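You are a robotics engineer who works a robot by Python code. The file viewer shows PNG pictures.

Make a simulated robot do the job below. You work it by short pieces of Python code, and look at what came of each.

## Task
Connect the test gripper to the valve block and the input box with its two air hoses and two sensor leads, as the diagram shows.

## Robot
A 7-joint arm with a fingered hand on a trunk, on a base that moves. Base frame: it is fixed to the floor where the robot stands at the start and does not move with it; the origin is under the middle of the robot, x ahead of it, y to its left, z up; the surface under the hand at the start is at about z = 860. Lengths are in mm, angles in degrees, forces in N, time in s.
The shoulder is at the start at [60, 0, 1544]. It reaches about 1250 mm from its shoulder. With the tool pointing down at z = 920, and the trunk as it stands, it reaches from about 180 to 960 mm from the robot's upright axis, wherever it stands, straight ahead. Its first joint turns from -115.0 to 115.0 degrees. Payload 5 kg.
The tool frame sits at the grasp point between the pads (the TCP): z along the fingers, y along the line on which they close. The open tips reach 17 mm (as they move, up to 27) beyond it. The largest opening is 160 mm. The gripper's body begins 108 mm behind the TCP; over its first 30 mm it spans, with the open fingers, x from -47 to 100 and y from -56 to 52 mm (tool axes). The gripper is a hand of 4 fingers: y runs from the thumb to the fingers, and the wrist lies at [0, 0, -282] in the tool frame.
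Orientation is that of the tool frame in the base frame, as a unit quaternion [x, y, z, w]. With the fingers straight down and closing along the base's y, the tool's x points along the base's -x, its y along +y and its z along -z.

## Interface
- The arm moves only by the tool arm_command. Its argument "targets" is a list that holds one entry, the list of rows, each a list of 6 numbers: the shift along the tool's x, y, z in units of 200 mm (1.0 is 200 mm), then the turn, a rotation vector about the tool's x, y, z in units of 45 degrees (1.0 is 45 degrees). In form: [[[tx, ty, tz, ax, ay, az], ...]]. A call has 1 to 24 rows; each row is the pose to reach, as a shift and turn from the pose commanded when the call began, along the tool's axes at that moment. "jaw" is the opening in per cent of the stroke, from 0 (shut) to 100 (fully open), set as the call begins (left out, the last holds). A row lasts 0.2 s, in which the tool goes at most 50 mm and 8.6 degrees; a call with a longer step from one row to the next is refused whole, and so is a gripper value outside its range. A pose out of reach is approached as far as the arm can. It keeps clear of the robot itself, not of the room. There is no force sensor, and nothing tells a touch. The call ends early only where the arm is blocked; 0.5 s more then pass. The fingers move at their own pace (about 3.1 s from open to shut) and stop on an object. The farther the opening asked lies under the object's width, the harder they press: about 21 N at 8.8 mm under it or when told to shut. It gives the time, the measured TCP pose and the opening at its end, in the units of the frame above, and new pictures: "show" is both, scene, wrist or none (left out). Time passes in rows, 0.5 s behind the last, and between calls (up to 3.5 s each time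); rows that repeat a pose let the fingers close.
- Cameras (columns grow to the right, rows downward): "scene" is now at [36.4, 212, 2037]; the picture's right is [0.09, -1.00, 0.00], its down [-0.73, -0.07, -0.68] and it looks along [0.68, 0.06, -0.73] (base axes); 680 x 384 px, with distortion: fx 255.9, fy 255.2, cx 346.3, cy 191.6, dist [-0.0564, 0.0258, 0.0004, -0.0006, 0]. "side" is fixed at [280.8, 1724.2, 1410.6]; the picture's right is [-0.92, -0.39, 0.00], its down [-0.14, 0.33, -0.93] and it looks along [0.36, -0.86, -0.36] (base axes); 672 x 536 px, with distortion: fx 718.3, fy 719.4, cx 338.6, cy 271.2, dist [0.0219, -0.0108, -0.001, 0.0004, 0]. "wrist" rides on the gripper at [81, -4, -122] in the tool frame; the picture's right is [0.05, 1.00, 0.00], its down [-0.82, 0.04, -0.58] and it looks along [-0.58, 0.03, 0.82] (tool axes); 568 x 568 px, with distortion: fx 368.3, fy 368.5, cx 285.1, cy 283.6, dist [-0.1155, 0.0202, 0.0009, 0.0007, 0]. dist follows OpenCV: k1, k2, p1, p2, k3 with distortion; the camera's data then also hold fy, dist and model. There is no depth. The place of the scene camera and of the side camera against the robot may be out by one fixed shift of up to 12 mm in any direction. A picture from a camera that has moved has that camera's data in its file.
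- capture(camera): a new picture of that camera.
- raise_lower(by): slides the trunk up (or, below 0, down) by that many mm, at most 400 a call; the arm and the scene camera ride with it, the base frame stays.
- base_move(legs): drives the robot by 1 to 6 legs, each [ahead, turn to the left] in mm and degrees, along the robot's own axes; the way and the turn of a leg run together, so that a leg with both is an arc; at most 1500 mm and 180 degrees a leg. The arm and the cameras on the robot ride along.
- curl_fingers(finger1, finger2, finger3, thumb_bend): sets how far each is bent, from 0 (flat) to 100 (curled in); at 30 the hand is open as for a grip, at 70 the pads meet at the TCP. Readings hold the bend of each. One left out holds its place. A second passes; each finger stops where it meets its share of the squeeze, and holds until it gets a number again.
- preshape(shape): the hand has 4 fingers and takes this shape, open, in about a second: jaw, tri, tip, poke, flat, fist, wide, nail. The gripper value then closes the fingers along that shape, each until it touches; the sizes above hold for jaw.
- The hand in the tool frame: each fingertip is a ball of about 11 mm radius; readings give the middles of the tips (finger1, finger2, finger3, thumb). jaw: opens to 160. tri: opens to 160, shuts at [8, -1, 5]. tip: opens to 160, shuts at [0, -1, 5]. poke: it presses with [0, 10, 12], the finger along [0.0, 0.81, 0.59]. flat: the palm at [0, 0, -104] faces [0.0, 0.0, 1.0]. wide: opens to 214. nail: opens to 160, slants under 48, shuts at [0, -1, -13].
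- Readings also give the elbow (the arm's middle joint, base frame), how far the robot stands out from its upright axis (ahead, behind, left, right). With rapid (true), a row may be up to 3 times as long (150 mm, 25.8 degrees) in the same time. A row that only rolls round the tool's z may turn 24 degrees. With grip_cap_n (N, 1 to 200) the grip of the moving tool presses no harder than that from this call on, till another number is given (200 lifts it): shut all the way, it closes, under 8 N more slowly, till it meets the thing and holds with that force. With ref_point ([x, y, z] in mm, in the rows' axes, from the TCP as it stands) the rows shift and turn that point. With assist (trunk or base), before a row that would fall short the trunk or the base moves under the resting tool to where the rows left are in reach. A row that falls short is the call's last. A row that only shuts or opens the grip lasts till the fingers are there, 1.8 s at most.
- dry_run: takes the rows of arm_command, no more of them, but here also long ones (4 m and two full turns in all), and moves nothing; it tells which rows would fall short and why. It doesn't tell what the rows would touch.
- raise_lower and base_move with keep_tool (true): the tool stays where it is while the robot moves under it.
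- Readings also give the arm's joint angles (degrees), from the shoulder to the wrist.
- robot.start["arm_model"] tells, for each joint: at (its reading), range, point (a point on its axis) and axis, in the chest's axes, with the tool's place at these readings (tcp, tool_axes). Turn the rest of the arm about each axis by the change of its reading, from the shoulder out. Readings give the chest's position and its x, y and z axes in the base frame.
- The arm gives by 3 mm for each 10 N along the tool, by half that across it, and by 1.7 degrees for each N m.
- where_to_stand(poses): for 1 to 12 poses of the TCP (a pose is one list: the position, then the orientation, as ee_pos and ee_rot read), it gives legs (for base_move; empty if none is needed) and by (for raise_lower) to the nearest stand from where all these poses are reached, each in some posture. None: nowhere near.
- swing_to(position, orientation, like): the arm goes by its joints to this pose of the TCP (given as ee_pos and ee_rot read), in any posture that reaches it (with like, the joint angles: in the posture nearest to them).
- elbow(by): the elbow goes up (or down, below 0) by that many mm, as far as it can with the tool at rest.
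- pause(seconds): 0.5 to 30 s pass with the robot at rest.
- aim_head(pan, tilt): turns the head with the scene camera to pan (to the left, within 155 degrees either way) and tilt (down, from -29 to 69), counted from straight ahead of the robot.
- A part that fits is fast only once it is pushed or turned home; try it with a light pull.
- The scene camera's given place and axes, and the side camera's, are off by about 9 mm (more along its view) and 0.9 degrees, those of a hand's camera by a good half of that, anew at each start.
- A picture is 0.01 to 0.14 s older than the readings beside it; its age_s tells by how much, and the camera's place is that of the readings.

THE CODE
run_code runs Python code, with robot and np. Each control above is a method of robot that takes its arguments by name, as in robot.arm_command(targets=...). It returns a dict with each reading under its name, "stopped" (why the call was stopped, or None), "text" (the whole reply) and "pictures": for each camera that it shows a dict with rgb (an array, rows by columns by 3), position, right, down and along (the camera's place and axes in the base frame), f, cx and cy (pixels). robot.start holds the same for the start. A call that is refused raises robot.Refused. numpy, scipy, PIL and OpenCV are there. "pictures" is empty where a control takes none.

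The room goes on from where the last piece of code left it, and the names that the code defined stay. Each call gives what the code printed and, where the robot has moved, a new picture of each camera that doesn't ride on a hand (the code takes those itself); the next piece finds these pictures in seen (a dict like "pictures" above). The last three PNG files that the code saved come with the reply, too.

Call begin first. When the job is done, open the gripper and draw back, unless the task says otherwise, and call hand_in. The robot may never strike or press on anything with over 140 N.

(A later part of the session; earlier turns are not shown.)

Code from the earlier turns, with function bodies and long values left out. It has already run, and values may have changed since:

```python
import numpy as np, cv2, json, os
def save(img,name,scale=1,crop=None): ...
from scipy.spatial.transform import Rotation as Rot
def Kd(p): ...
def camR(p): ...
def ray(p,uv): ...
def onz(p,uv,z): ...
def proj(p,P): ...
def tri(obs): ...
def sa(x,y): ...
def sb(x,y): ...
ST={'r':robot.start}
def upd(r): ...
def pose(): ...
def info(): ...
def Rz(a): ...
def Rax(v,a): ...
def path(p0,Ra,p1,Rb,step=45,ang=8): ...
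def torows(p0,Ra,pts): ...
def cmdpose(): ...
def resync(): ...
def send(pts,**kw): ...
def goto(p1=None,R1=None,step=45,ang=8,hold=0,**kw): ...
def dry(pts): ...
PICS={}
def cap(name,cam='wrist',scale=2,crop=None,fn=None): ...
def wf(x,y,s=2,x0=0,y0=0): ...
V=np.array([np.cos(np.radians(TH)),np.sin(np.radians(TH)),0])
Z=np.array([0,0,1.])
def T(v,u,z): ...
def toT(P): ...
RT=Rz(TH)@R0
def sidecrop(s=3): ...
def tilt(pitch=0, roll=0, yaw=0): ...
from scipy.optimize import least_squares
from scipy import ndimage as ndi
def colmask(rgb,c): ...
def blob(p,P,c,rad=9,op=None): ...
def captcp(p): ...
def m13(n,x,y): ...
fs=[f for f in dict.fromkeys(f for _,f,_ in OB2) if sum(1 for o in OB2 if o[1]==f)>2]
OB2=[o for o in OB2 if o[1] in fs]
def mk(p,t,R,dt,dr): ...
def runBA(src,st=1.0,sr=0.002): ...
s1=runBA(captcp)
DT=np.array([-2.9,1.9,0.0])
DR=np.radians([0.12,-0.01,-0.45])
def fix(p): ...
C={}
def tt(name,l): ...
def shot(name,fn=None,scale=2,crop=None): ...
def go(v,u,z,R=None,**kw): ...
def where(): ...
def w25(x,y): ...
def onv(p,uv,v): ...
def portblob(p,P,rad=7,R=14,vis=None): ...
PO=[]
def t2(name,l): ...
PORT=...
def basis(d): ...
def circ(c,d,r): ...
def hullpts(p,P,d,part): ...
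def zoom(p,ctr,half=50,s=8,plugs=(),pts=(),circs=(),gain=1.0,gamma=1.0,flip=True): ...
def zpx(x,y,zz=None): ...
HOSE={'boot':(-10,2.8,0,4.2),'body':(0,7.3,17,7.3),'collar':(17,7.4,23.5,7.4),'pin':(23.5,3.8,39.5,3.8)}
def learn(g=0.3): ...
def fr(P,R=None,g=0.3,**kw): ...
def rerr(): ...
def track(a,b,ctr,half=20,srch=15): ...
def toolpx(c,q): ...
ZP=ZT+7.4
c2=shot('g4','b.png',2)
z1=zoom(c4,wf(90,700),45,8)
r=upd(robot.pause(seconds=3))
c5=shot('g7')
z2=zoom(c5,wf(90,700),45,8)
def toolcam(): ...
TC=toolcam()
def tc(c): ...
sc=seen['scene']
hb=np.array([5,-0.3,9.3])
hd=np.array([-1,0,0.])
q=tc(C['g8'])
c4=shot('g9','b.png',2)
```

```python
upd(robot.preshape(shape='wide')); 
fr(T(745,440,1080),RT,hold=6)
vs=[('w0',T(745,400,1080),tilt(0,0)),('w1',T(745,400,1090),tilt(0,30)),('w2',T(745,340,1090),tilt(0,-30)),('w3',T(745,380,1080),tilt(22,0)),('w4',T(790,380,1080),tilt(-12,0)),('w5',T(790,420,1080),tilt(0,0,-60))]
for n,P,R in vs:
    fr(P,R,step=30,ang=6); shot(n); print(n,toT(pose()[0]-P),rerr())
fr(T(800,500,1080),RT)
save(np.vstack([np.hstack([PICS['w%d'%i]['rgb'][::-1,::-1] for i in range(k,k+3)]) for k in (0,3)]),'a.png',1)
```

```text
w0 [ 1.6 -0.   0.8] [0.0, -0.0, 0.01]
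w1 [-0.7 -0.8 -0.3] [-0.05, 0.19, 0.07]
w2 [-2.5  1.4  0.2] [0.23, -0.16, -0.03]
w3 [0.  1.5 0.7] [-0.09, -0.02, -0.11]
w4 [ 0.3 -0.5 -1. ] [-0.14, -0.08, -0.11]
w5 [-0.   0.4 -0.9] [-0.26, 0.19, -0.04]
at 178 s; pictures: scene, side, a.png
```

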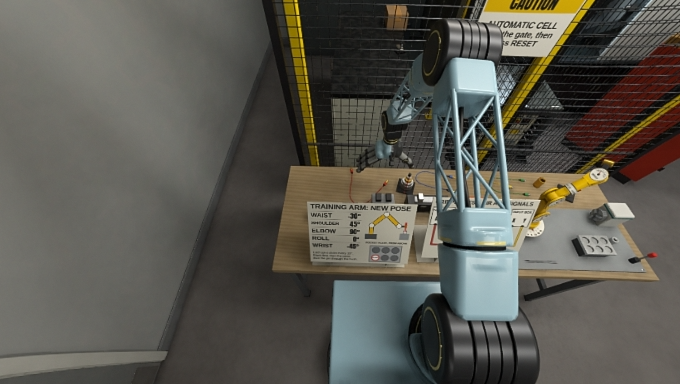

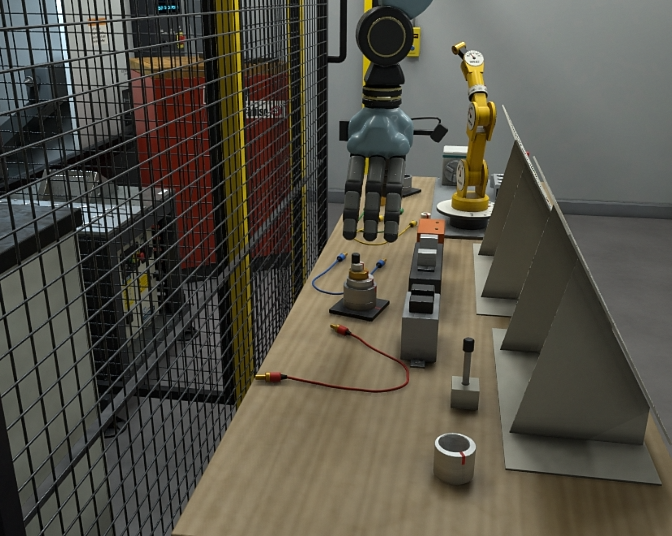

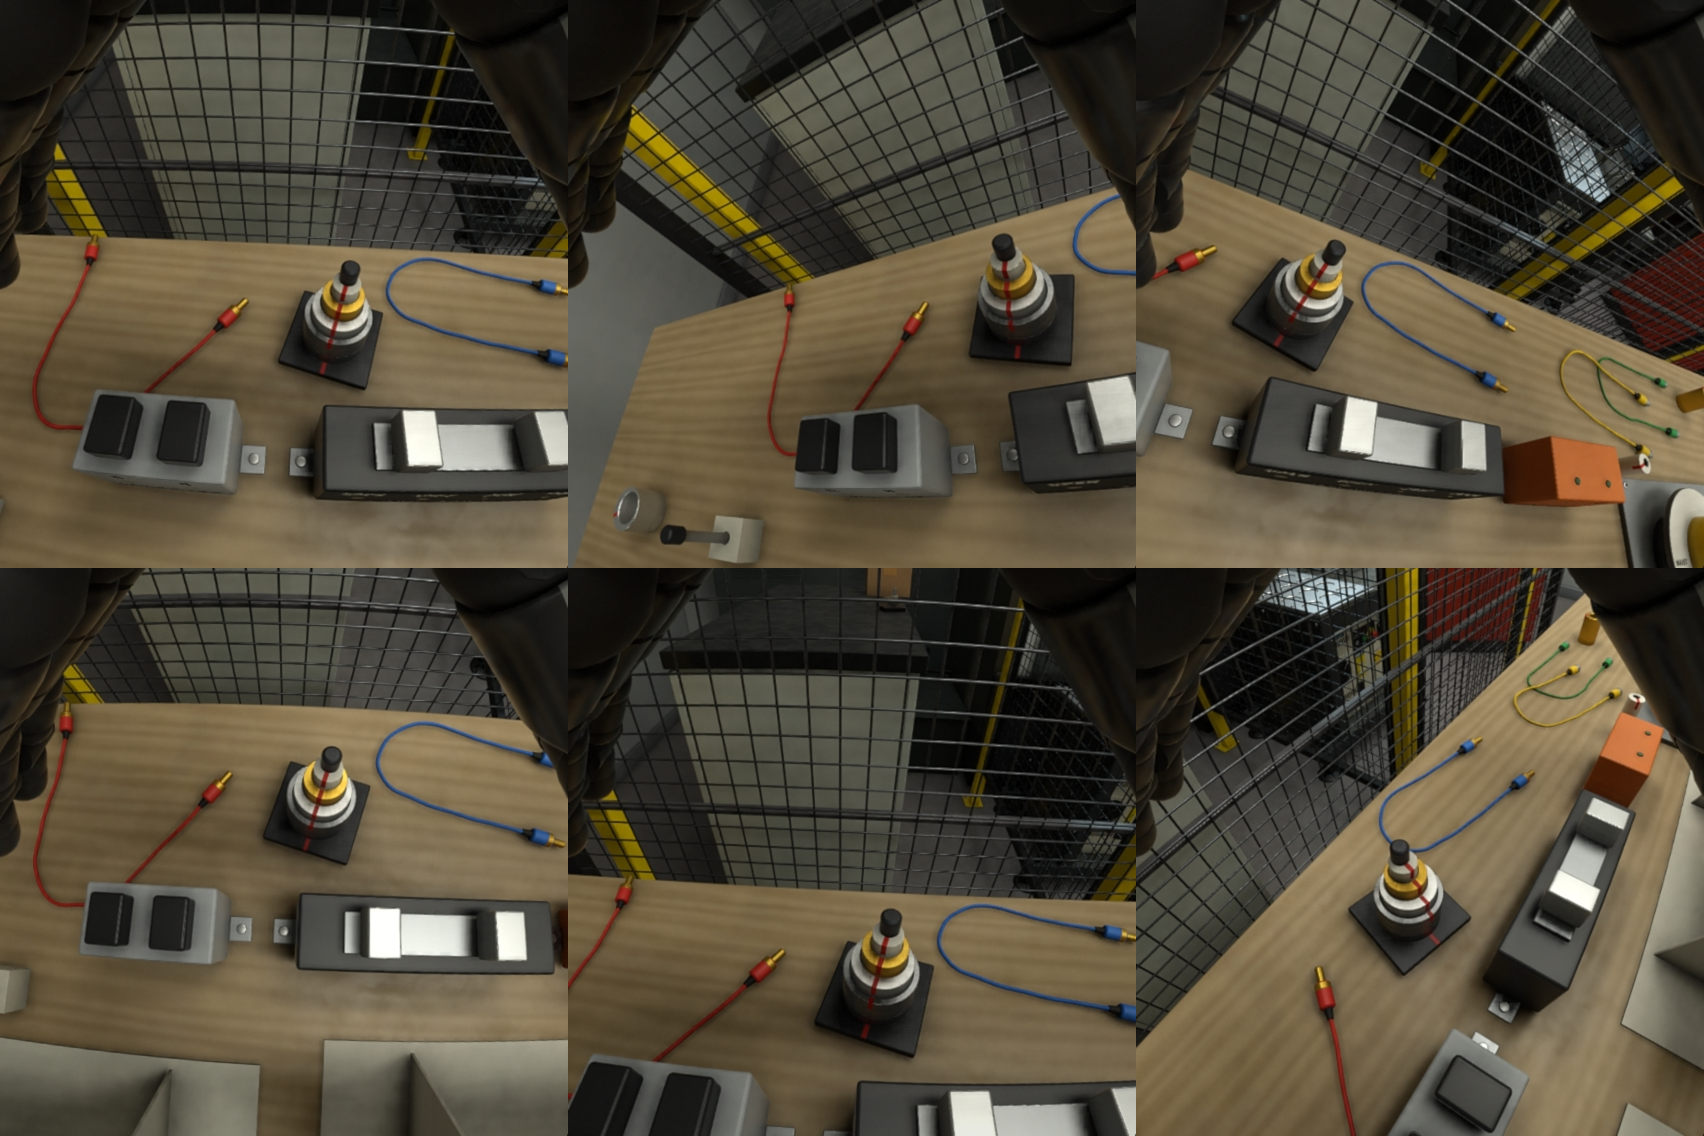

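```python
def m1(n,x,y):
    i=int(n[1]); return wf(x-568*(i%3),y-568*(i//3),1)
names=['top1','top2']+['v%d'%i for i in range(8)]+['p%d'%i for i in range(6)]+['w%d'%i for i in range(6)]
Xs=dict(zip(fs,s1.x[6+6*10:].reshape(-1,3)))
OB3=list(OB2)+list(PO)
Xs['ra']=onz(C['w0'],m1('w0',228,318),862); Xs['rb']=onz(C['w0'],m1('w0',92,253),862)
for n in names[10:]:
    for f,cn in [('led1','led'),('led2','led'),('b1','blue'),('b2','blue'),('y1','yellow'),('y2','yellow')]+([('ra','red'),('rb','red')] if n[0]=='w' else []):
        q=blob(C[n],Xs[f],cn,rad=8)
        if q is not None: OB3.append((n,f,q))
for f,l in {'stk':[('w0',350,267),('w1',1002,240),('w2',1336,246),('w3',332,753),('w4',891,916),('w5',1399,846)],
 'scr_v':[('w0',254,459),('w1',964,458),('w2',1175,420),('w3',241,929),('w5',1484,1045)],
 'scr_g':[('w0',301,462),('w1',1013,456),('w2',1229,433),('w3',284,931),('w5',1504,1007)],
 'sb_l':[('w3',324,1040),('w5',1622,1024)],'s1_r':[('w3',260,1065),('w5',1630,1103)],'gus_l':[('w3',412,1053),('w5',1655,955)]}.items():
    for n,x,y in l: OB3.append((n,f,np.array(m1(n,x,y))))
fs3=[f for f in dict.fromkeys(f for _,f,_ in OB3) if sum(1 for o in OB3 if o[1]==f)>1]
OB3=[o for o in OB3 if o[1] in fs3]
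X0={f:tri([(C[n],q) for n,ff,q in OB3 if ff==f])[0] for f in fs3}
from scipy.sparse import lil_matrix
def avgtcp(p):
    t1,R1=captcp(p); t2,R2=p['tcp']; return (t1+t2)/2, Rot.from_matrix([R1,R2]).mean().as_matrix()
TR={n:avgtcp(PICS[n]) for n in names}
idx={n:[i for i,o in enumerate(OB3) if o[0]==n] for n in names}
def res(x):
    dt,dr=x[:3],x[3:6]; e=x[6:6+6*len(names)].reshape(-1,6); X=x[6+6*len(names):].reshape(-1,3); r=[]
    for i,n in enumerate(names):
        t,R=TR[n]; cam=mk(PICS[n],t+e[i,:3],Rot.from_rotvec(e[i,3:]).as_matrix()@R,dt,dr)
        r.append(((proj(cam,X[[fs3.index(OB3[j][1]) for j in idx[n]]])-np.array([OB3[j][2] for j in idx[n]]))/0.6).ravel())
    return np.r_[np.concatenate(r),(e[:,:3]/0.7).ravel(),(e[:,3:]/0.002).ravel(),dt/5,dr/0.01]
x0=np.r_[DT,DR,np.zeros(6*len(names)),np.array([X0[f] for f in fs3]).ravel()]
s=least_squares(res,x0,loss='soft_l1',x_scale='jac',max_nfev=25)
cov=np.linalg.inv(s.jac.T@s.jac)
print('dt',s.x[:3],np.round(np.sqrt(np.diag(cov))[:3],2).tolist(),'dr',np.round(np.degrees(s.x[3:6]),2).tolist(),'rms',np.sqrt(np.mean((s.fun[:2*len(OB3)]*.6)**2)))
e=s.x[6:6+6*len(names)].reshape(-1,6)
for n,ee in zip(names,e): print(n,toT(ee[:3]),np.round(np.degrees(toT(ee[3:])),2).tolist())
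for f,a in zip(fs3,s.x[6+6*len(names):].reshape(-1,3)): print(f,toT(a))
```

```text
dt [-3.2  2.2  4.4] [0.73, 0.59, 1.19] dr [0.14, -0.1, -0.23] rms 0.3949950612750386
top1 [-0.1  0.2  0.4] [0.06, 0.06, -0.08]
top2 [-0.2 -0.4 -0.4] [-0.03, 0.04, -0.02]
v0 [-0.   0.4  0.2] [0.05, 0.03, 0.01]
v1 [0.6 0.2 0.5] [0.08, -0.13, -0.04]
v2 [-0.5  0.6  0.5] [0.1, 0.12, -0.05]
v3 [ 0.2 -0.4  0.2] [-0.17, -0.05, -0.12]
v4 [-0.4 -0.1 -0. ] [0.03, 0.16, -0.03]
v5 [ 0.1 -0.1 -0.7] [0.06, -0.01, 0.53]
v6 [ 0.1 -0.4 -1.3] [0.03, 0.0, -0.01]
v7 [-0.4  0.6  0.1] [0.06, 0.11, 0.0]
p0 [ 0.1 -1.  -0.5] [-0.06, 0.04, -0.04]
p1 [0.5 0.  0.4] [0.02, -0.0, -0.06]
p2 [ 0.  -0.5  0.2] [-0.06, -0.07, 0.01]
p3 [0.4 0.4 0.1] [-0.01, -0.06, 0.06]
p4 [-0.2  0.7  0. ] [0.02, 0.01, 0.02]
p5 [ 0.3 -0.3  0.2] [-0.03, -0.01, 0.02]
w0 [-0.  -0.2  0.1] [-0.0, -0.02, 0.07]
w1 [-0.   0.7  0. ] [0.05, -0.02, 0.03]
w2 [-0.   0.1 -0.3] [0.03, -0.03, -0.07]
w3 [-0.6 -0.2 -0. ] [-0.13, 0.03, -0.03]
w4 [-0.6 -1.2 -0.4] [-0.02, 0.02, 0.05]
w5 [ 0.6  0.4 -0.1] [-0.01, -0.16, 0.24]
led1 [711.   66.6 929.7]
led2 [711.1  16.6 929.6]
b1 [921.   92.4 859.4]
b2 [828.6 116.4 860.2]
y1 [ 864.8 -228.   858.7]
y2 [ 775.8 -195.3  859.5]
g2 [ 817.9 -306.9  857.3]
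g1 [ 912.5 -315.6  858.9]
sb_l [621.4 340.  852.5]
sb_r [621.6 -81.2 848.1]
s1_r [596.1 399.3 853.9]
gus_l [611.3 255.6 852.1]
gus_r [611.3   5.2 854. ]
gus_1 [585.9 482.8 855.2]
stk [855.1 350.6 960.6]
scr_v [722.  423.3 856.5]
scr_i [722.2 108.1 850.5]
Y [693.2  15.7 889.7]
X [693.   66.  890.2]
PART [692.7 191.2 891. ]
JAW [692.6 241.2 891. ]
SHUT [692.6 291.1 891.3]
OPEN [692.4 341.1 891.3]
B [692.1 466.  891.5]
A [692.2 516.2 891.3]
ra [860.  465.8 857.1]
rb [943.7 649.8 855.7]
scr_g [721.9 382.4 851.4]
at 178 s; pictures: none, as the robot has not moved
```

```python
DT=np.array([-3.2,2.2,4.6]); DR=np.radians([0.14,-0.1,-0.23]); TC=toolcam()
for n in PICS:
    if 'R' in C.get(n,{}): C[n]=fix(PICS[n])
for k in PORT: PORT[k]=T(692.5,toT(PORT[k])[1],891.0)
ZT=849.7; ZP=857.0
def fs_(): r=ST['r']; print(r['shape'],r['width'],r['bend'],r['fingertips'])
fr(T(830,720,1000),tilt(0,0,-90)); where()
ims=[];zs=[]
def both():
    p=robot.capture(camera='side')['pictures']['side']; c=proj(p,pose()[0])[0].astype(int)
    ims.append(cv2.resize(p['rgb'][c[1]-110:c[1]+40,c[0]-120:c[0]+80],None,fx=2.6,fy=2.6,interpolation=cv2.INTER_CUBIC))
    q=shot('tmp'); zs.append(zoom(q,toolpx(q,[0,0,0]),130,2,gamma=.6)); fs_()
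upd(robot.preshape(shape='jaw')); goto(jaw=8,hold=18); both()
upd(robot.curl_fingers(finger1=0,finger3=0)); upd(robot.pause(seconds=4)); both()
upd(robot.curl_fingers(finger2=60,thumb_bend=60)); upd(robot.pause(seconds=1)); both()
upd(robot.curl_fingers(finger2=67,thumb_bend=67)); upd(robot.pause(seconds=1)); both()
upd(robot.preshape(shape='nail')); goto(jaw=16,hold=20); both()
goto(jaw=0,hold=10); both()
save(np.vstack([np.hstack(ims[:3]),np.hstack(ims[3:])]),'a.png'); save(np.vstack([np.hstack(zs[:3]),np.hstack(zs[3:])]),'b.png')
```

```text
T [ 828.1  719.8 1000. ] err [-1.3 -0.1  0. ] J [-28.3, 75.3, -15.2, 72.2, 25.5, 35.9, 3.9] elbowT [ 530.   682.3 1633.6] w 212.6 t 180.7
jaw 13.8 [67.0, 67.0, 67.0, 66.0] [[29.8, 17.6, 5.6], [0.0, 16.9, 6.2], [-29.9, 16.4, 6.3], [0.3, -19.9, 4.3]]
fingers 133.8 [1.0, 67.0, 0.0, 66.0] [[30.1, 125.2, -15.5], [0.0, 16.9, 6.2], [-29.6, 126.2, -16.7], [0.3, -19.9, 4.3]]
fingers 149.3 [0.0, 60.0, 0.0, 60.0] [[29.7, 128.0, -18.7], [-0.3, 31.2, 6.2], [-29.6, 126.2, -16.7], [0.2, -31.9, 4.4]]
fingers 136.8 [0.0, 67.0, 0.0, 67.0] [[29.7, 128.0, -18.7], [-0.2, 16.7, 6.9], [-29.6, 126.2, -16.7], [-0.1, -19.4, 4.2]]
nail 25.9 [1.0, 69.0, 1.0, 54.0] [[30.1, 124.6, -14.7], [0.3, 22.8, -12.2], [-29.7, 125.0, -15.1], [0.2, -25.7, -13.8]]
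nail 0.0 [26.0, 76.0, 27.0, 86.0] [[29.6, 95.4, 5.2], [0.5, 6.7, -12.1], [-29.7, 95.5, 5.0], [0.4, -11.7, -13.9]]
at 209 s; pictures: scene, side, a.png, b.png
```

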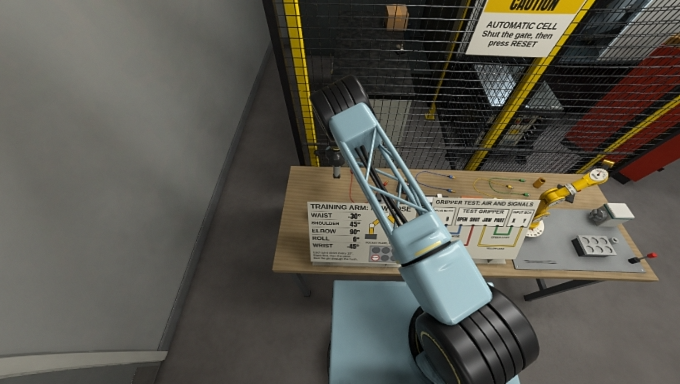

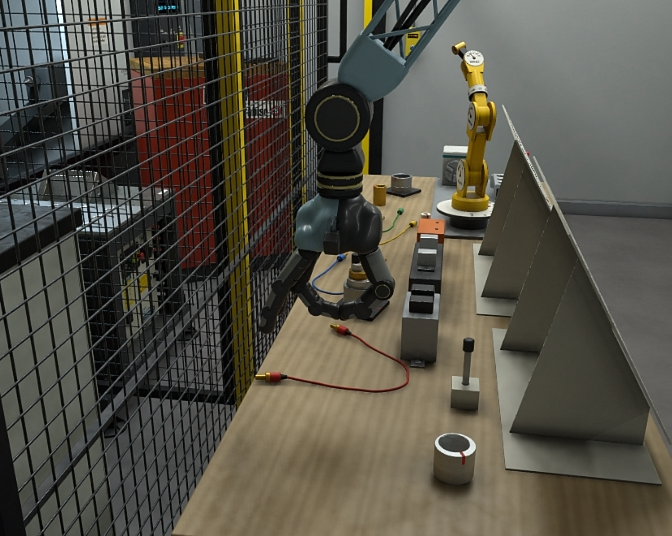

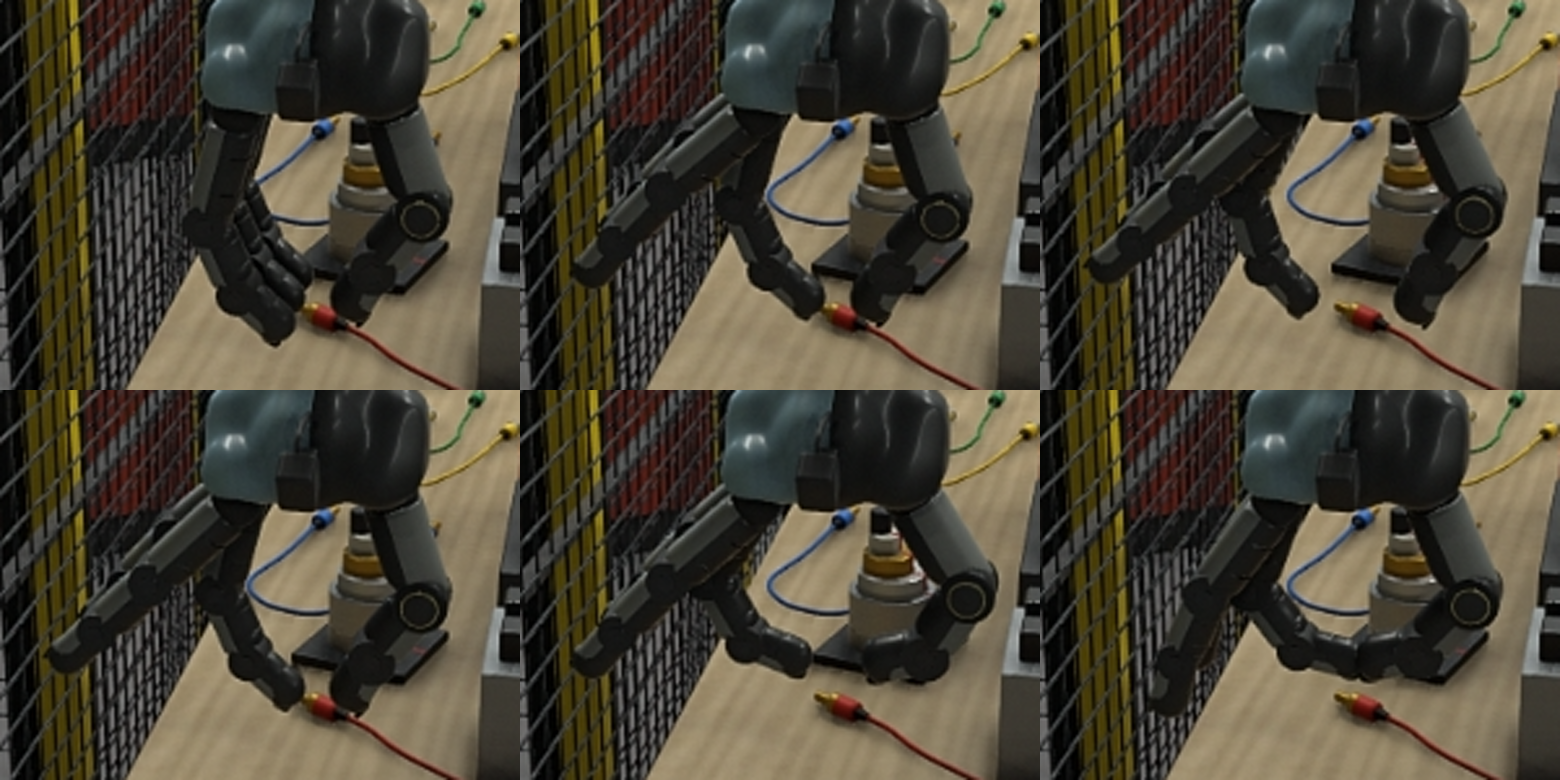

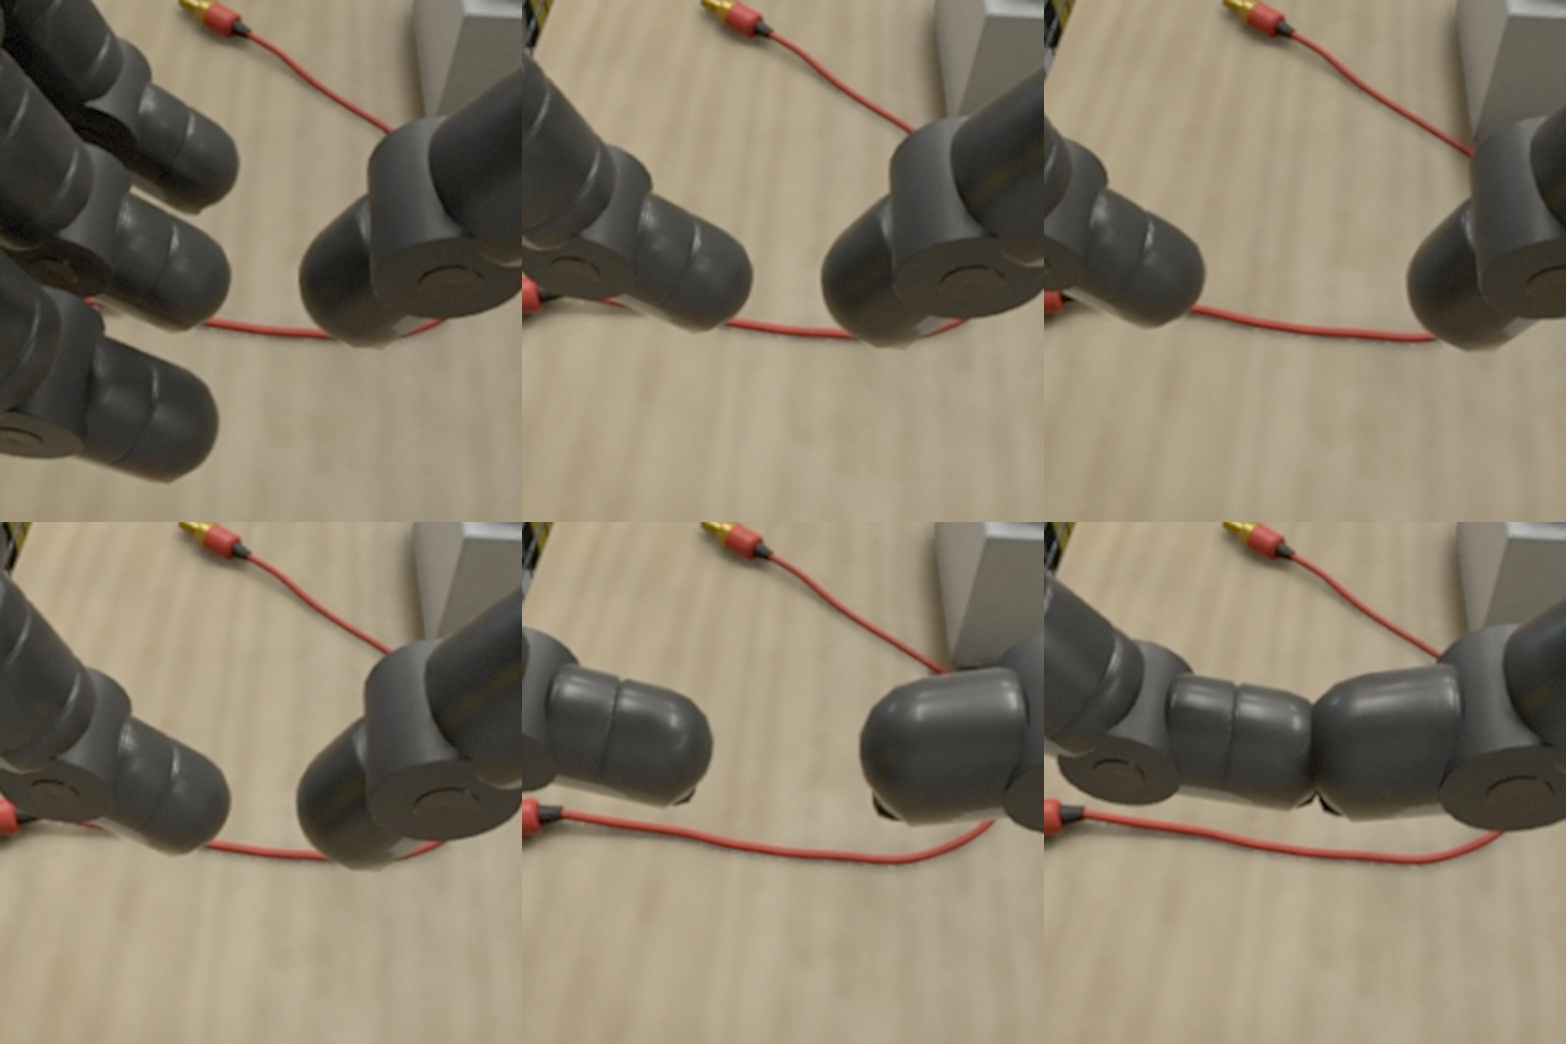

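```python
def P_(s): print(s,end=': '); fs_()
upd(robot.curl_fingers(finger1=0,finger3=0)); upd(robot.pause(seconds=2)); P_('nail shut, then 1,3->0')
upd(robot.preshape(shape='nail')); goto(jaw=10,hold=18); P_('nail 10')
for j in [6,3,1]:
    goto(jaw=j,hold=5); P_('nail %d'%j)
goto(jaw=0,grip_cap_n=5,hold=6); P_('nail 0 cap5')
goto(jaw=0,grip_cap_n=10,hold=6); P_('nail 0 cap10')
goto(jaw=0,grip_cap_n=200,hold=6); P_('nail 0 cap200')
goto(jaw=16,hold=8); P_('nail 16')
upd(robot.curl_fingers(finger2=72,thumb_bend=60)); upd(robot.pause(seconds=1)); P_('curl 72/60')
upd(robot.curl_fingers(finger2=85,thumb_bend=85)); upd(robot.pause(seconds=2)); P_('curl 85/85')
upd(robot.curl_fingers(finger3=38)); upd(robot.pause(seconds=2)); P_('f3 38')
```

```text
nail shut, then 1,3->0: fingers 125.8 [0.0, 76.0, 0.0, 86.0] [[30.0, 125.6, -16.1], [0.5, 6.7, -12.1], [-30.1, 125.6, -15.6], [0.4, -11.7, -13.9]]
nail 10: nail 16.4 [1.0, 71.0, 2.0, 57.0] [[29.7, 124.4, -15.0], [0.2, 18.5, -12.2], [-29.2, 122.9, -13.5], [0.3, -21.2, -13.4]]
nail 6: nail 9.7 [2.0, 72.0, 1.0, 58.0] [[30.6, 124.3, -15.2], [0.2, 14.6, -11.2], [-30.3, 124.9, -15.8], [-0.8, -18.5, -14.4]]
nail 3: nail 4.7 [2.0, 73.0, 1.0, 60.0] [[30.1, 122.6, -12.8], [0.8, 13.1, -12.4], [-30.3, 124.9, -15.8], [-0.6, -15.8, -13.9]]
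nail 1: nail 0.1 [21.0, 76.0, 23.0, 86.0] [[30.0, 102.1, 2.4], [-0.3, 7.6, -12.7], [-29.0, 99.4, 2.6], [0.1, -10.2, -14.7]]
nail 0 cap5: nail 0.1 [22.0, 75.0, 23.0, 85.0] [[29.7, 100.1, 1.8], [-0.2, 7.3, -11.6], [-29.6, 100.0, 2.1], [0.4, -10.9, -13.8]]
nail 0 cap10: nail 0.1 [27.0, 75.0, 27.0, 85.0] [[29.9, 94.8, 3.8], [-0.2, 7.3, -11.6], [-29.3, 94.1, 4.3], [0.3, -9.9, -14.3]]
nail 0 cap200: nail 0.1 [27.0, 76.0, 27.0, 86.0] [[30.0, 93.9, 4.7], [0.0, 7.5, -13.4], [-29.7, 94.2, 5.1], [0.1, -10.1, -13.9]]
nail 16: nail 25.1 [3.0, 69.0, 1.0, 54.0] [[30.6, 122.8, -11.4], [0.5, 23.6, -11.5], [-30.2, 124.5, -15.5], [-0.6, -24.4, -14.4]]
curl 72/60: fingers 133.3 [3.0, 74.0, 1.0, 60.0] [[30.6, 122.8, -11.4], [-0.3, 2.0, -0.7], [-30.2, 124.5, -15.5], [-0.3, -23.3, -2.8]]
curl 85/85: fingers 113.1 [3.0, 70.0, 1.0, 74.0] [[30.6, 122.8, -11.4], [-0.6, 16.0, -2.8], [-30.2, 124.5, -15.5], [-0.4, -1.8, -2.4]]
f3 38: fingers 109.9 [3.0, 70.0, 38.0, 80.0] [[30.6, 122.8, -11.4], [-0.2, 17.9, -5.9], [-29.3, 75.5, 5.7], [-0.3, 0.2, -3.1]]
at 242 s; pictures: scene, side
```

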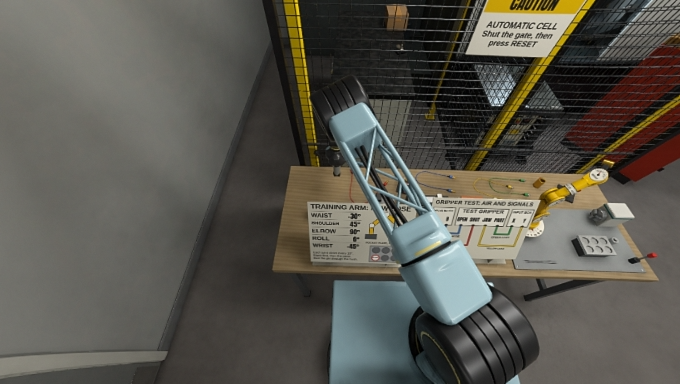

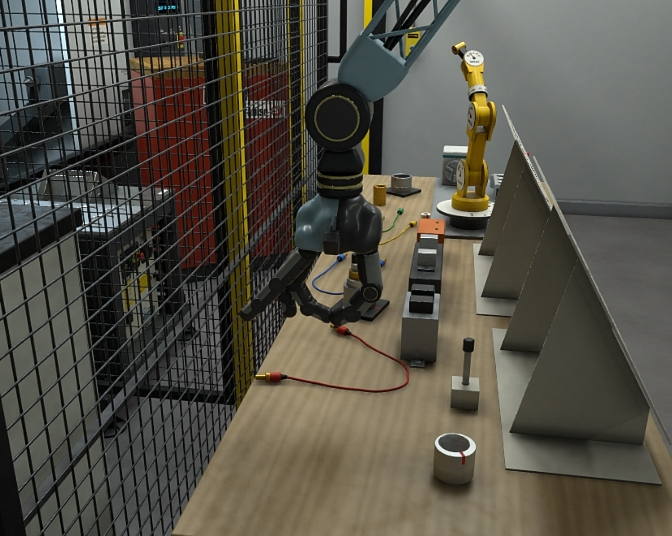

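```python
upd(robot.preshape(shape='nail')); goto(jaw=16,grip_cap_n=200,hold=4)
fr(T(850,560,1000),tilt(0,0,-36),step=25)
fr(T(857,468,1000),tilt(0,0,-36),step=25)
fr(T(857,468,930),tilt(0,0,-36),step=15,hold=3); fs_(); where()
c=shot('h0','b.png',2)
save(zoom(c,proj(c,T(860,466,ZP))[0],55,8,gamma=.8),'a.png')
```

```text
nail 26.2 [2.0, 69.0, 2.0, 54.0] [[29.6, 123.5, -12.6], [-0.1, 24.0, -10.3], [-29.8, 122.4, -13.0], [-0.5, -24.5, -14.6]]
T [859.5 469.7 929.6] err [ 1.7  1.2 -0.3] J [-1.9, 78.9, -2.3, 71.4, 4.5, 29.7, -56.0] elbowT [ 589.9  472.3 1589.5] w 26.2 t 249.3
at 249 s; pictures: scene, side, b.png, a.png
```

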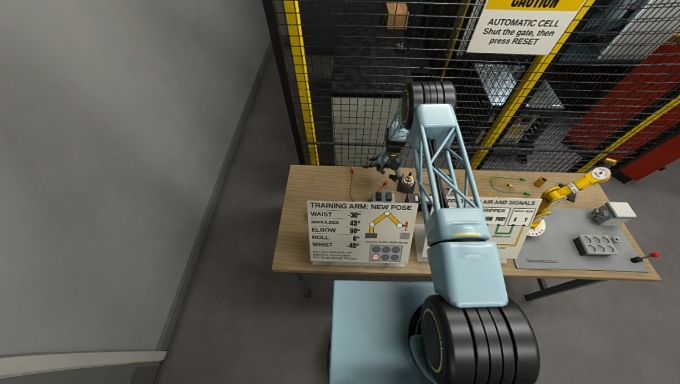

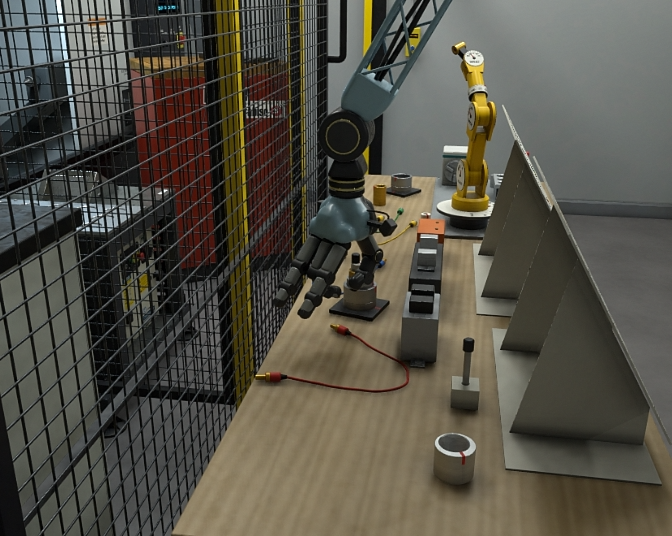

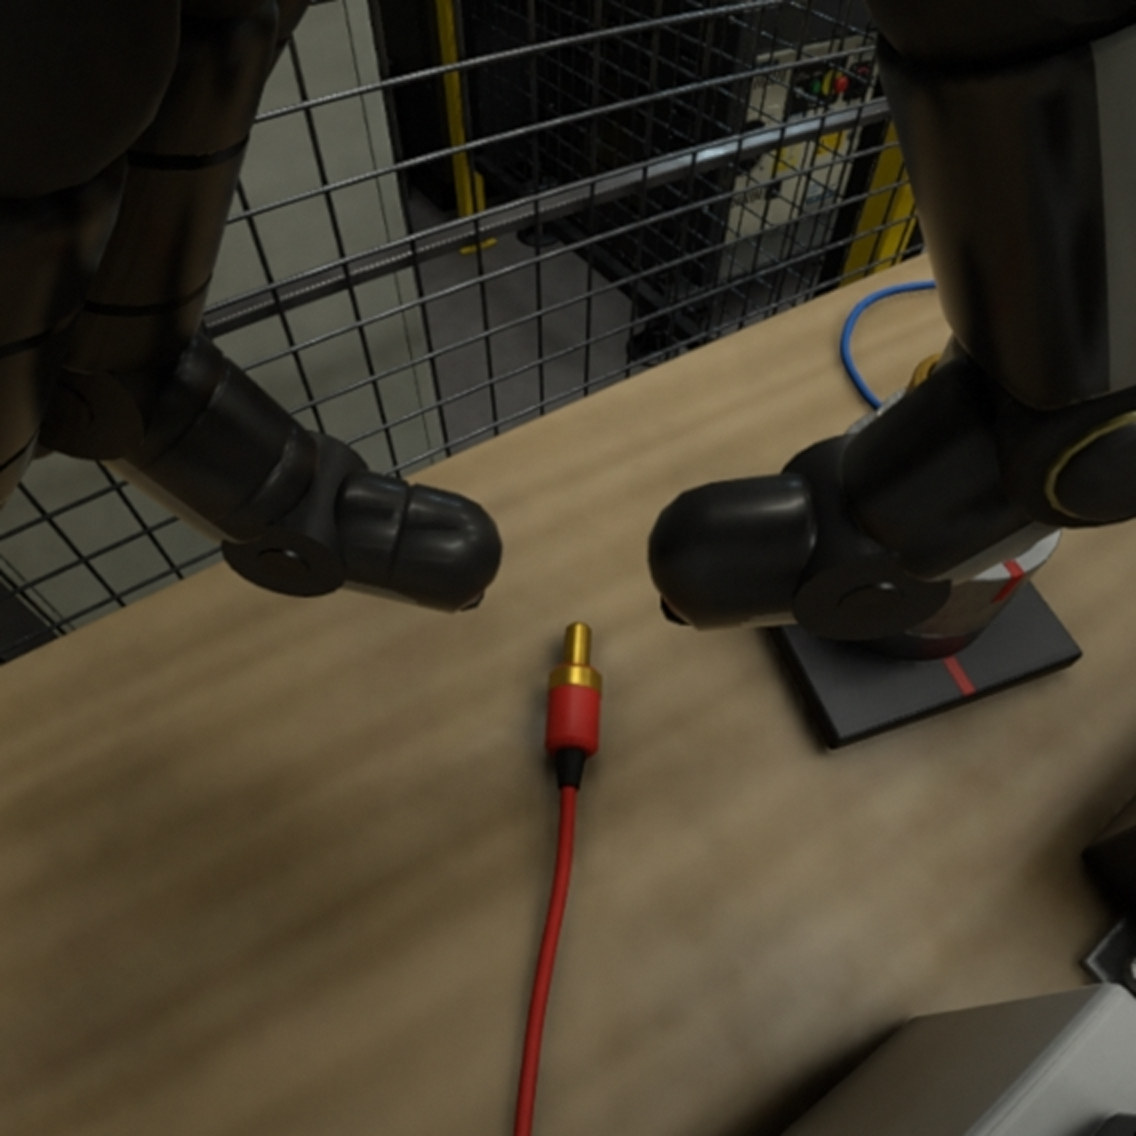

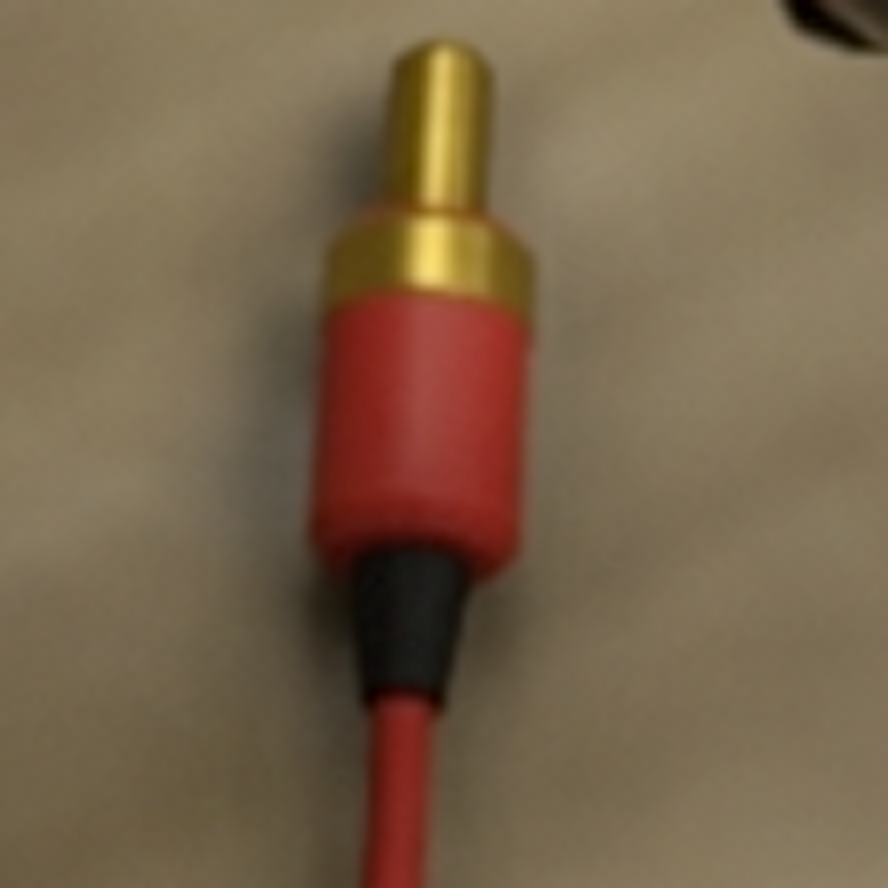

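```python
from scipy.optimize import minimize
def contour(p,P,d,M,parts=None):
    H={k:hullpts(p,P,d,v) for k,v in M.items()}; pts=[];nr=[]
    for k,h in H.items():
        if parts and k not in parts: continue
        cen=h.mean(0); h2=np.vstack([h,h[:1]]); L=np.r_[0,np.cumsum(np.linalg.norm(np.diff(h2,axis=0),axis=1))]
        tt_=np.arange(0,L[-1],1.5); q=np.c_[np.interp(tt_,L,h2[:,0]),np.interp(tt_,L,h2[:,1])]
        tg=np.roll(q,-1,0)-np.roll(q,1,0); n=np.c_[tg[:,1],-tg[:,0]]; n/=np.linalg.norm(n,axis=1)[:,None]; n*=np.sign(((q-cen)*n).sum(1))[:,None]
        for a,b in zip(q,n):
            if all(cv2.pointPolygonTest(h3.reshape(-1,1,2),tuple(map(float,a+b*1.0)),False)<0 for k3,h3 in H.items() if k3!=k): pts.append(a);nr.append(b)
    return np.array(pts),np.array(nr)
def fitplug(p,fun,x0,M,sig,parts=None,its=6,srch=4,ignore=None):
    lab=cv2.cvtColor((p['rgb']/255.).astype('f4'),cv2.COLOR_RGB2Lab); lab=cv2.GaussianBlur(lab,(0,0),0.6)*np.array([0.6,1.5,1.2],'f4')
    x=np.array(x0,float); x00=x.copy(); sig=np.array(sig,float)
    for it in range(its):
        P,d=fun(x); q,n=contour(p,P,d,M,parts)
        if ignore is not None: k=~ignore(q); q,n=q[k],n[k]
        w_=srch if it<2 else 2
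        off=np.arange(-w_,w_+.01,.25); g=q[:,None]+n[:,None]*off[None,:,None]
        sm=lambda g:np.stack([ndi.map_coordinates(lab[...,i],[g[...,1],g[...,0]],order=1,mode='nearest') for i in range(3)],-1)
        gr=np.linalg.norm(sm(g+n[:,None]*.7)-sm(g-n[:,None]*.7),axis=2); j=gr.argmax(1); ok=(j>0)&(j<len(off)-1)&(gr.max(1)>2.5)
        E=(q+n*off[j][:,None])[ok]
        def rs(x):
            P,d=fun(x); H=[hullpts(p,P,d,v).reshape(-1,1,2) for v in M.values()]
            return np.r_[[max(cv2.pointPolygonTest(h,tuple(map(float,e)),True) for h in H)/0.5 for e in E],(x-x00)/sig]
        J=np.array([(rs(x+dx)-rs(x-dx))/0.3 for dx in np.eye(len(x))*0.15]).T; r0=rs(x); w=1/np.sqrt(1+(r0/1.2)**2); w[len(E):]=1
        x=x-np.linalg.lstsq(J*w[:,None],r0*w,rcond=None)[0]
    r0=rs(x)[:len(E)]*0.5
    return x,(len(E),round(float(np.median(r0)),2),round(float(np.median(abs(r0))),2))
def ontable(x,z=None): return T(x[0],x[1],ZP if z is None else z), Rz(x[2])@V
def locate(c,pb,pt,M,z=None,fn='a.png',show=True):
    z=ZP if z is None else z
    a=toT(onz(c,pb,z)); b=toT(onz(c,pt,z)); x0=[a[0],a[1],np.degrees(np.arctan2(b[1]-a[1],b[0]-a[0]))]
    x,q=fitplug(c,lambda x:ontable(x,z),x0,M,[10,10,20]); P,d=ontable(x,z); print('plug v,u,yaw',x,q)
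    if show: save(zoom(c,proj(c,P+d*15)[0],55,5,plugs=[(P,d,M)],gamma=.8),fn)
    return x
HOSE={'boot':(-10,2.8,0,4.2),'body':(0,7.2,17,7.2),'collar':(17,7.4,23.3,7.4),'pin':(23.3,3.8,39.5,3.8)}
x=locate(c,zpx(412,560),zpx(443,62),HOSE)
def grasp_pose(x,s=7.5,z=None):
    P,d=ontable(x,z); R=tilt(0,0,x[2]); G=P+s*d+R@np.array([0,0.4,0]); G[2]=0; return G,R
G,Rg=grasp_pose(x)
fr(G+Z*890,Rg,step=12); fr(G+Z*864,Rg,step=6); where()
prev=shot('h1'); P,d=ontable(x)
for z in [858,855,853,851.5,850]:
    goto(G+Z*z,Rg,hold=1); c=shot('tmp')
    print(z,toT(c['t']),'plug',track(prev['rgb'],c['rgb'],proj(prev,P+d*12)[0]),ST['r']['fingertips'][1::2]); prev=c
save(zoom(c,toolpx(c,[-5,0,-7]),110,3.5,plugs=[(P,d,HOSE)],gamma=.7),'b.png')
```

```text
plug v,u,yaw [854.  472.4 -36.6] (116, 0.01, 0.24)
T [861.1 467.7 863.8] err [ 0.6 -0.4 -0.1] J [-1.6, 86.5, -2.1, 63.7, 4.2, 29.9, -55.2] elbowT [ 594.2  473.4 1524.8] w 26.2 t 251.9
858 [860.1 468.3 859.5] plug [0.53, 9.44, 0.97] [[-0.1, 24.0, -10.3], [-0.5, -24.5, -14.6]]
855 [858.6 467.6 855.1] plug [-0.15, 5.01, 0.98] [[-0.1, 24.0, -10.3], [-0.5, -24.5, -14.6]]
853 [860.4 467.  854. ] plug [-0.32, 3.32, 0.99] [[-0.1, 24.0, -10.3], [-0.5, -24.5, -14.6]]
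851.5 [860.8 468.4 853. ] plug [-0.37, 2.28, 0.99] [[-0.1, 24.0, -10.3], [-0.5, -24.5, -14.6]]
850 [859.6 468.3 851.2] plug [-0.04, 3.53, 0.99] [[-0.1, 24.0, -10.3], [-0.5, -24.5, -14.6]]
at 255 s; pictures: scene, side, a.png, b.png
```

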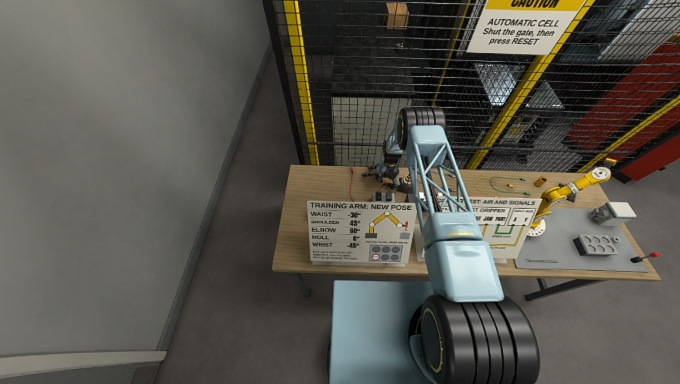

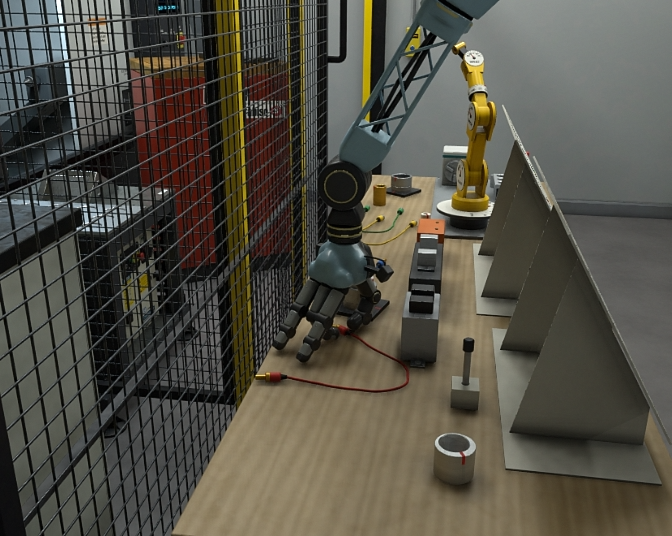

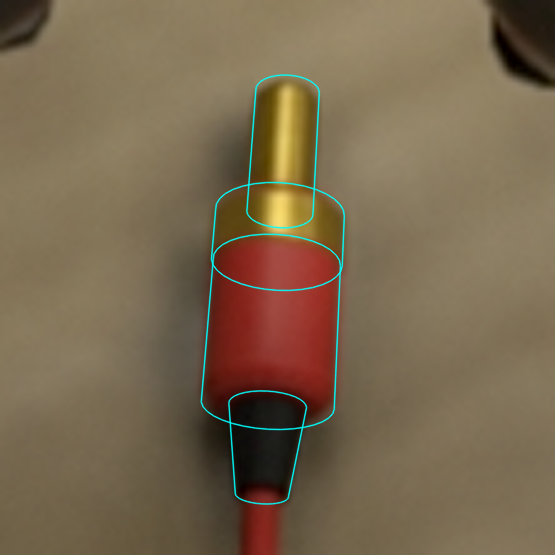

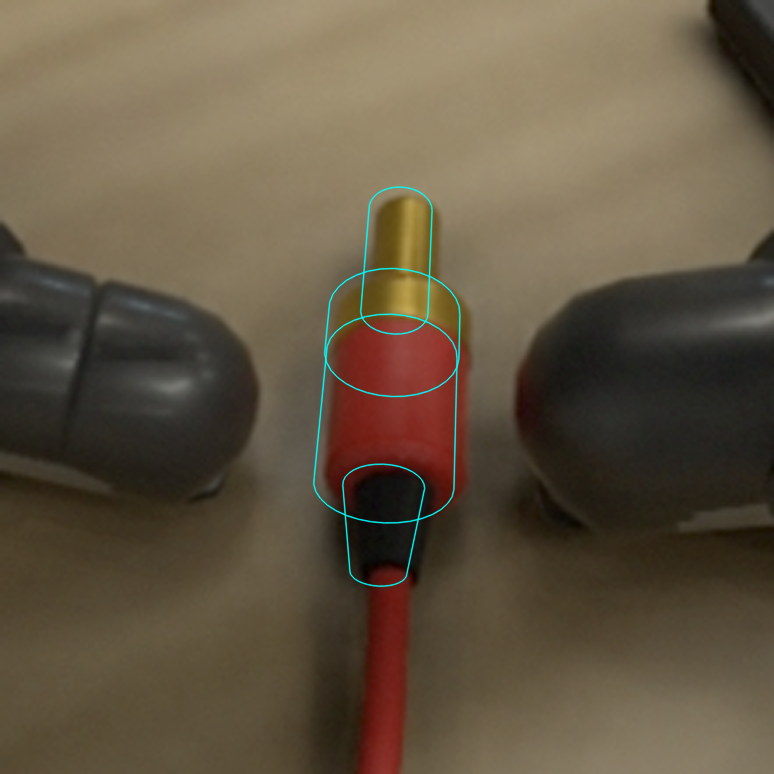

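```python
for z in [848.5,847,845.5]:
    goto(G+Z*z,Rg,hold=1); c=shot('tmp'); tk=track(prev['rgb'],c['rgb'],proj(prev,P+d*12)[0])
    print(z,toT(c['t']),'plug',tk,ST['r']['fingertips'][1::2]); prev=c
    if tk[1]<1.0: break
z0=zoom(c,toolpx(c,[-5,0,-7]),85,3,gamma=.7)
goto(G+Z*(z+0.8),Rg)
goto(jaw=3,grip_cap_n=5,hold=8); fs_(); c1=shot('g1'); z1=zoom(c1,toolpx(c1,[-5,0,-7]),85,3,gamma=0.7)
goto(jaw=3,grip_cap_n=200,hold=6); fs_(); c2=shot('g2'); z2=zoom(c2,toolpx(c1,[-5,0,-7]),85,3,gamma=0.7)
save(np.hstack([z0,z1,z2]),'a.png'); where()
```

```text
848.5 [859.2 467.7 849.2] plug [0.17, 1.41, 0.99] [[-0.1, 24.0, -10.3], [-0.5, -24.5, -14.6]]
847 [860.6 467.9 847.7] plug [-1.31, 0.96, 0.99] [[0.0, 24.1, -12.1], [-0.5, -24.5, -14.6]]
nail 10.4 [10.0, 73.0, 13.0, 57.0] [[30.3, 113.4, -3.7], [0.8, 13.7, -12.2], [-29.8, 111.2, -4.5], [0.7, -20.0, -14.1]]
nail 8.1 [14.0, 73.0, 16.0, 58.0] [[29.9, 109.5, -2.6], [0.8, 13.7, -12.2], [-30.3, 108.2, -2.0], [-0.1, -17.7, -13.9]]
T [863.4 470.2 852.6] err [3.2 2.  4.8] J [-0.5, 87.5, -0.8, 63.0, 4.3, 28.2, -56.4] elbowT [ 593.   463.2 1513.7] w 8.1 t 260.1
at 260 s; pictures: scene, side, a.png
```

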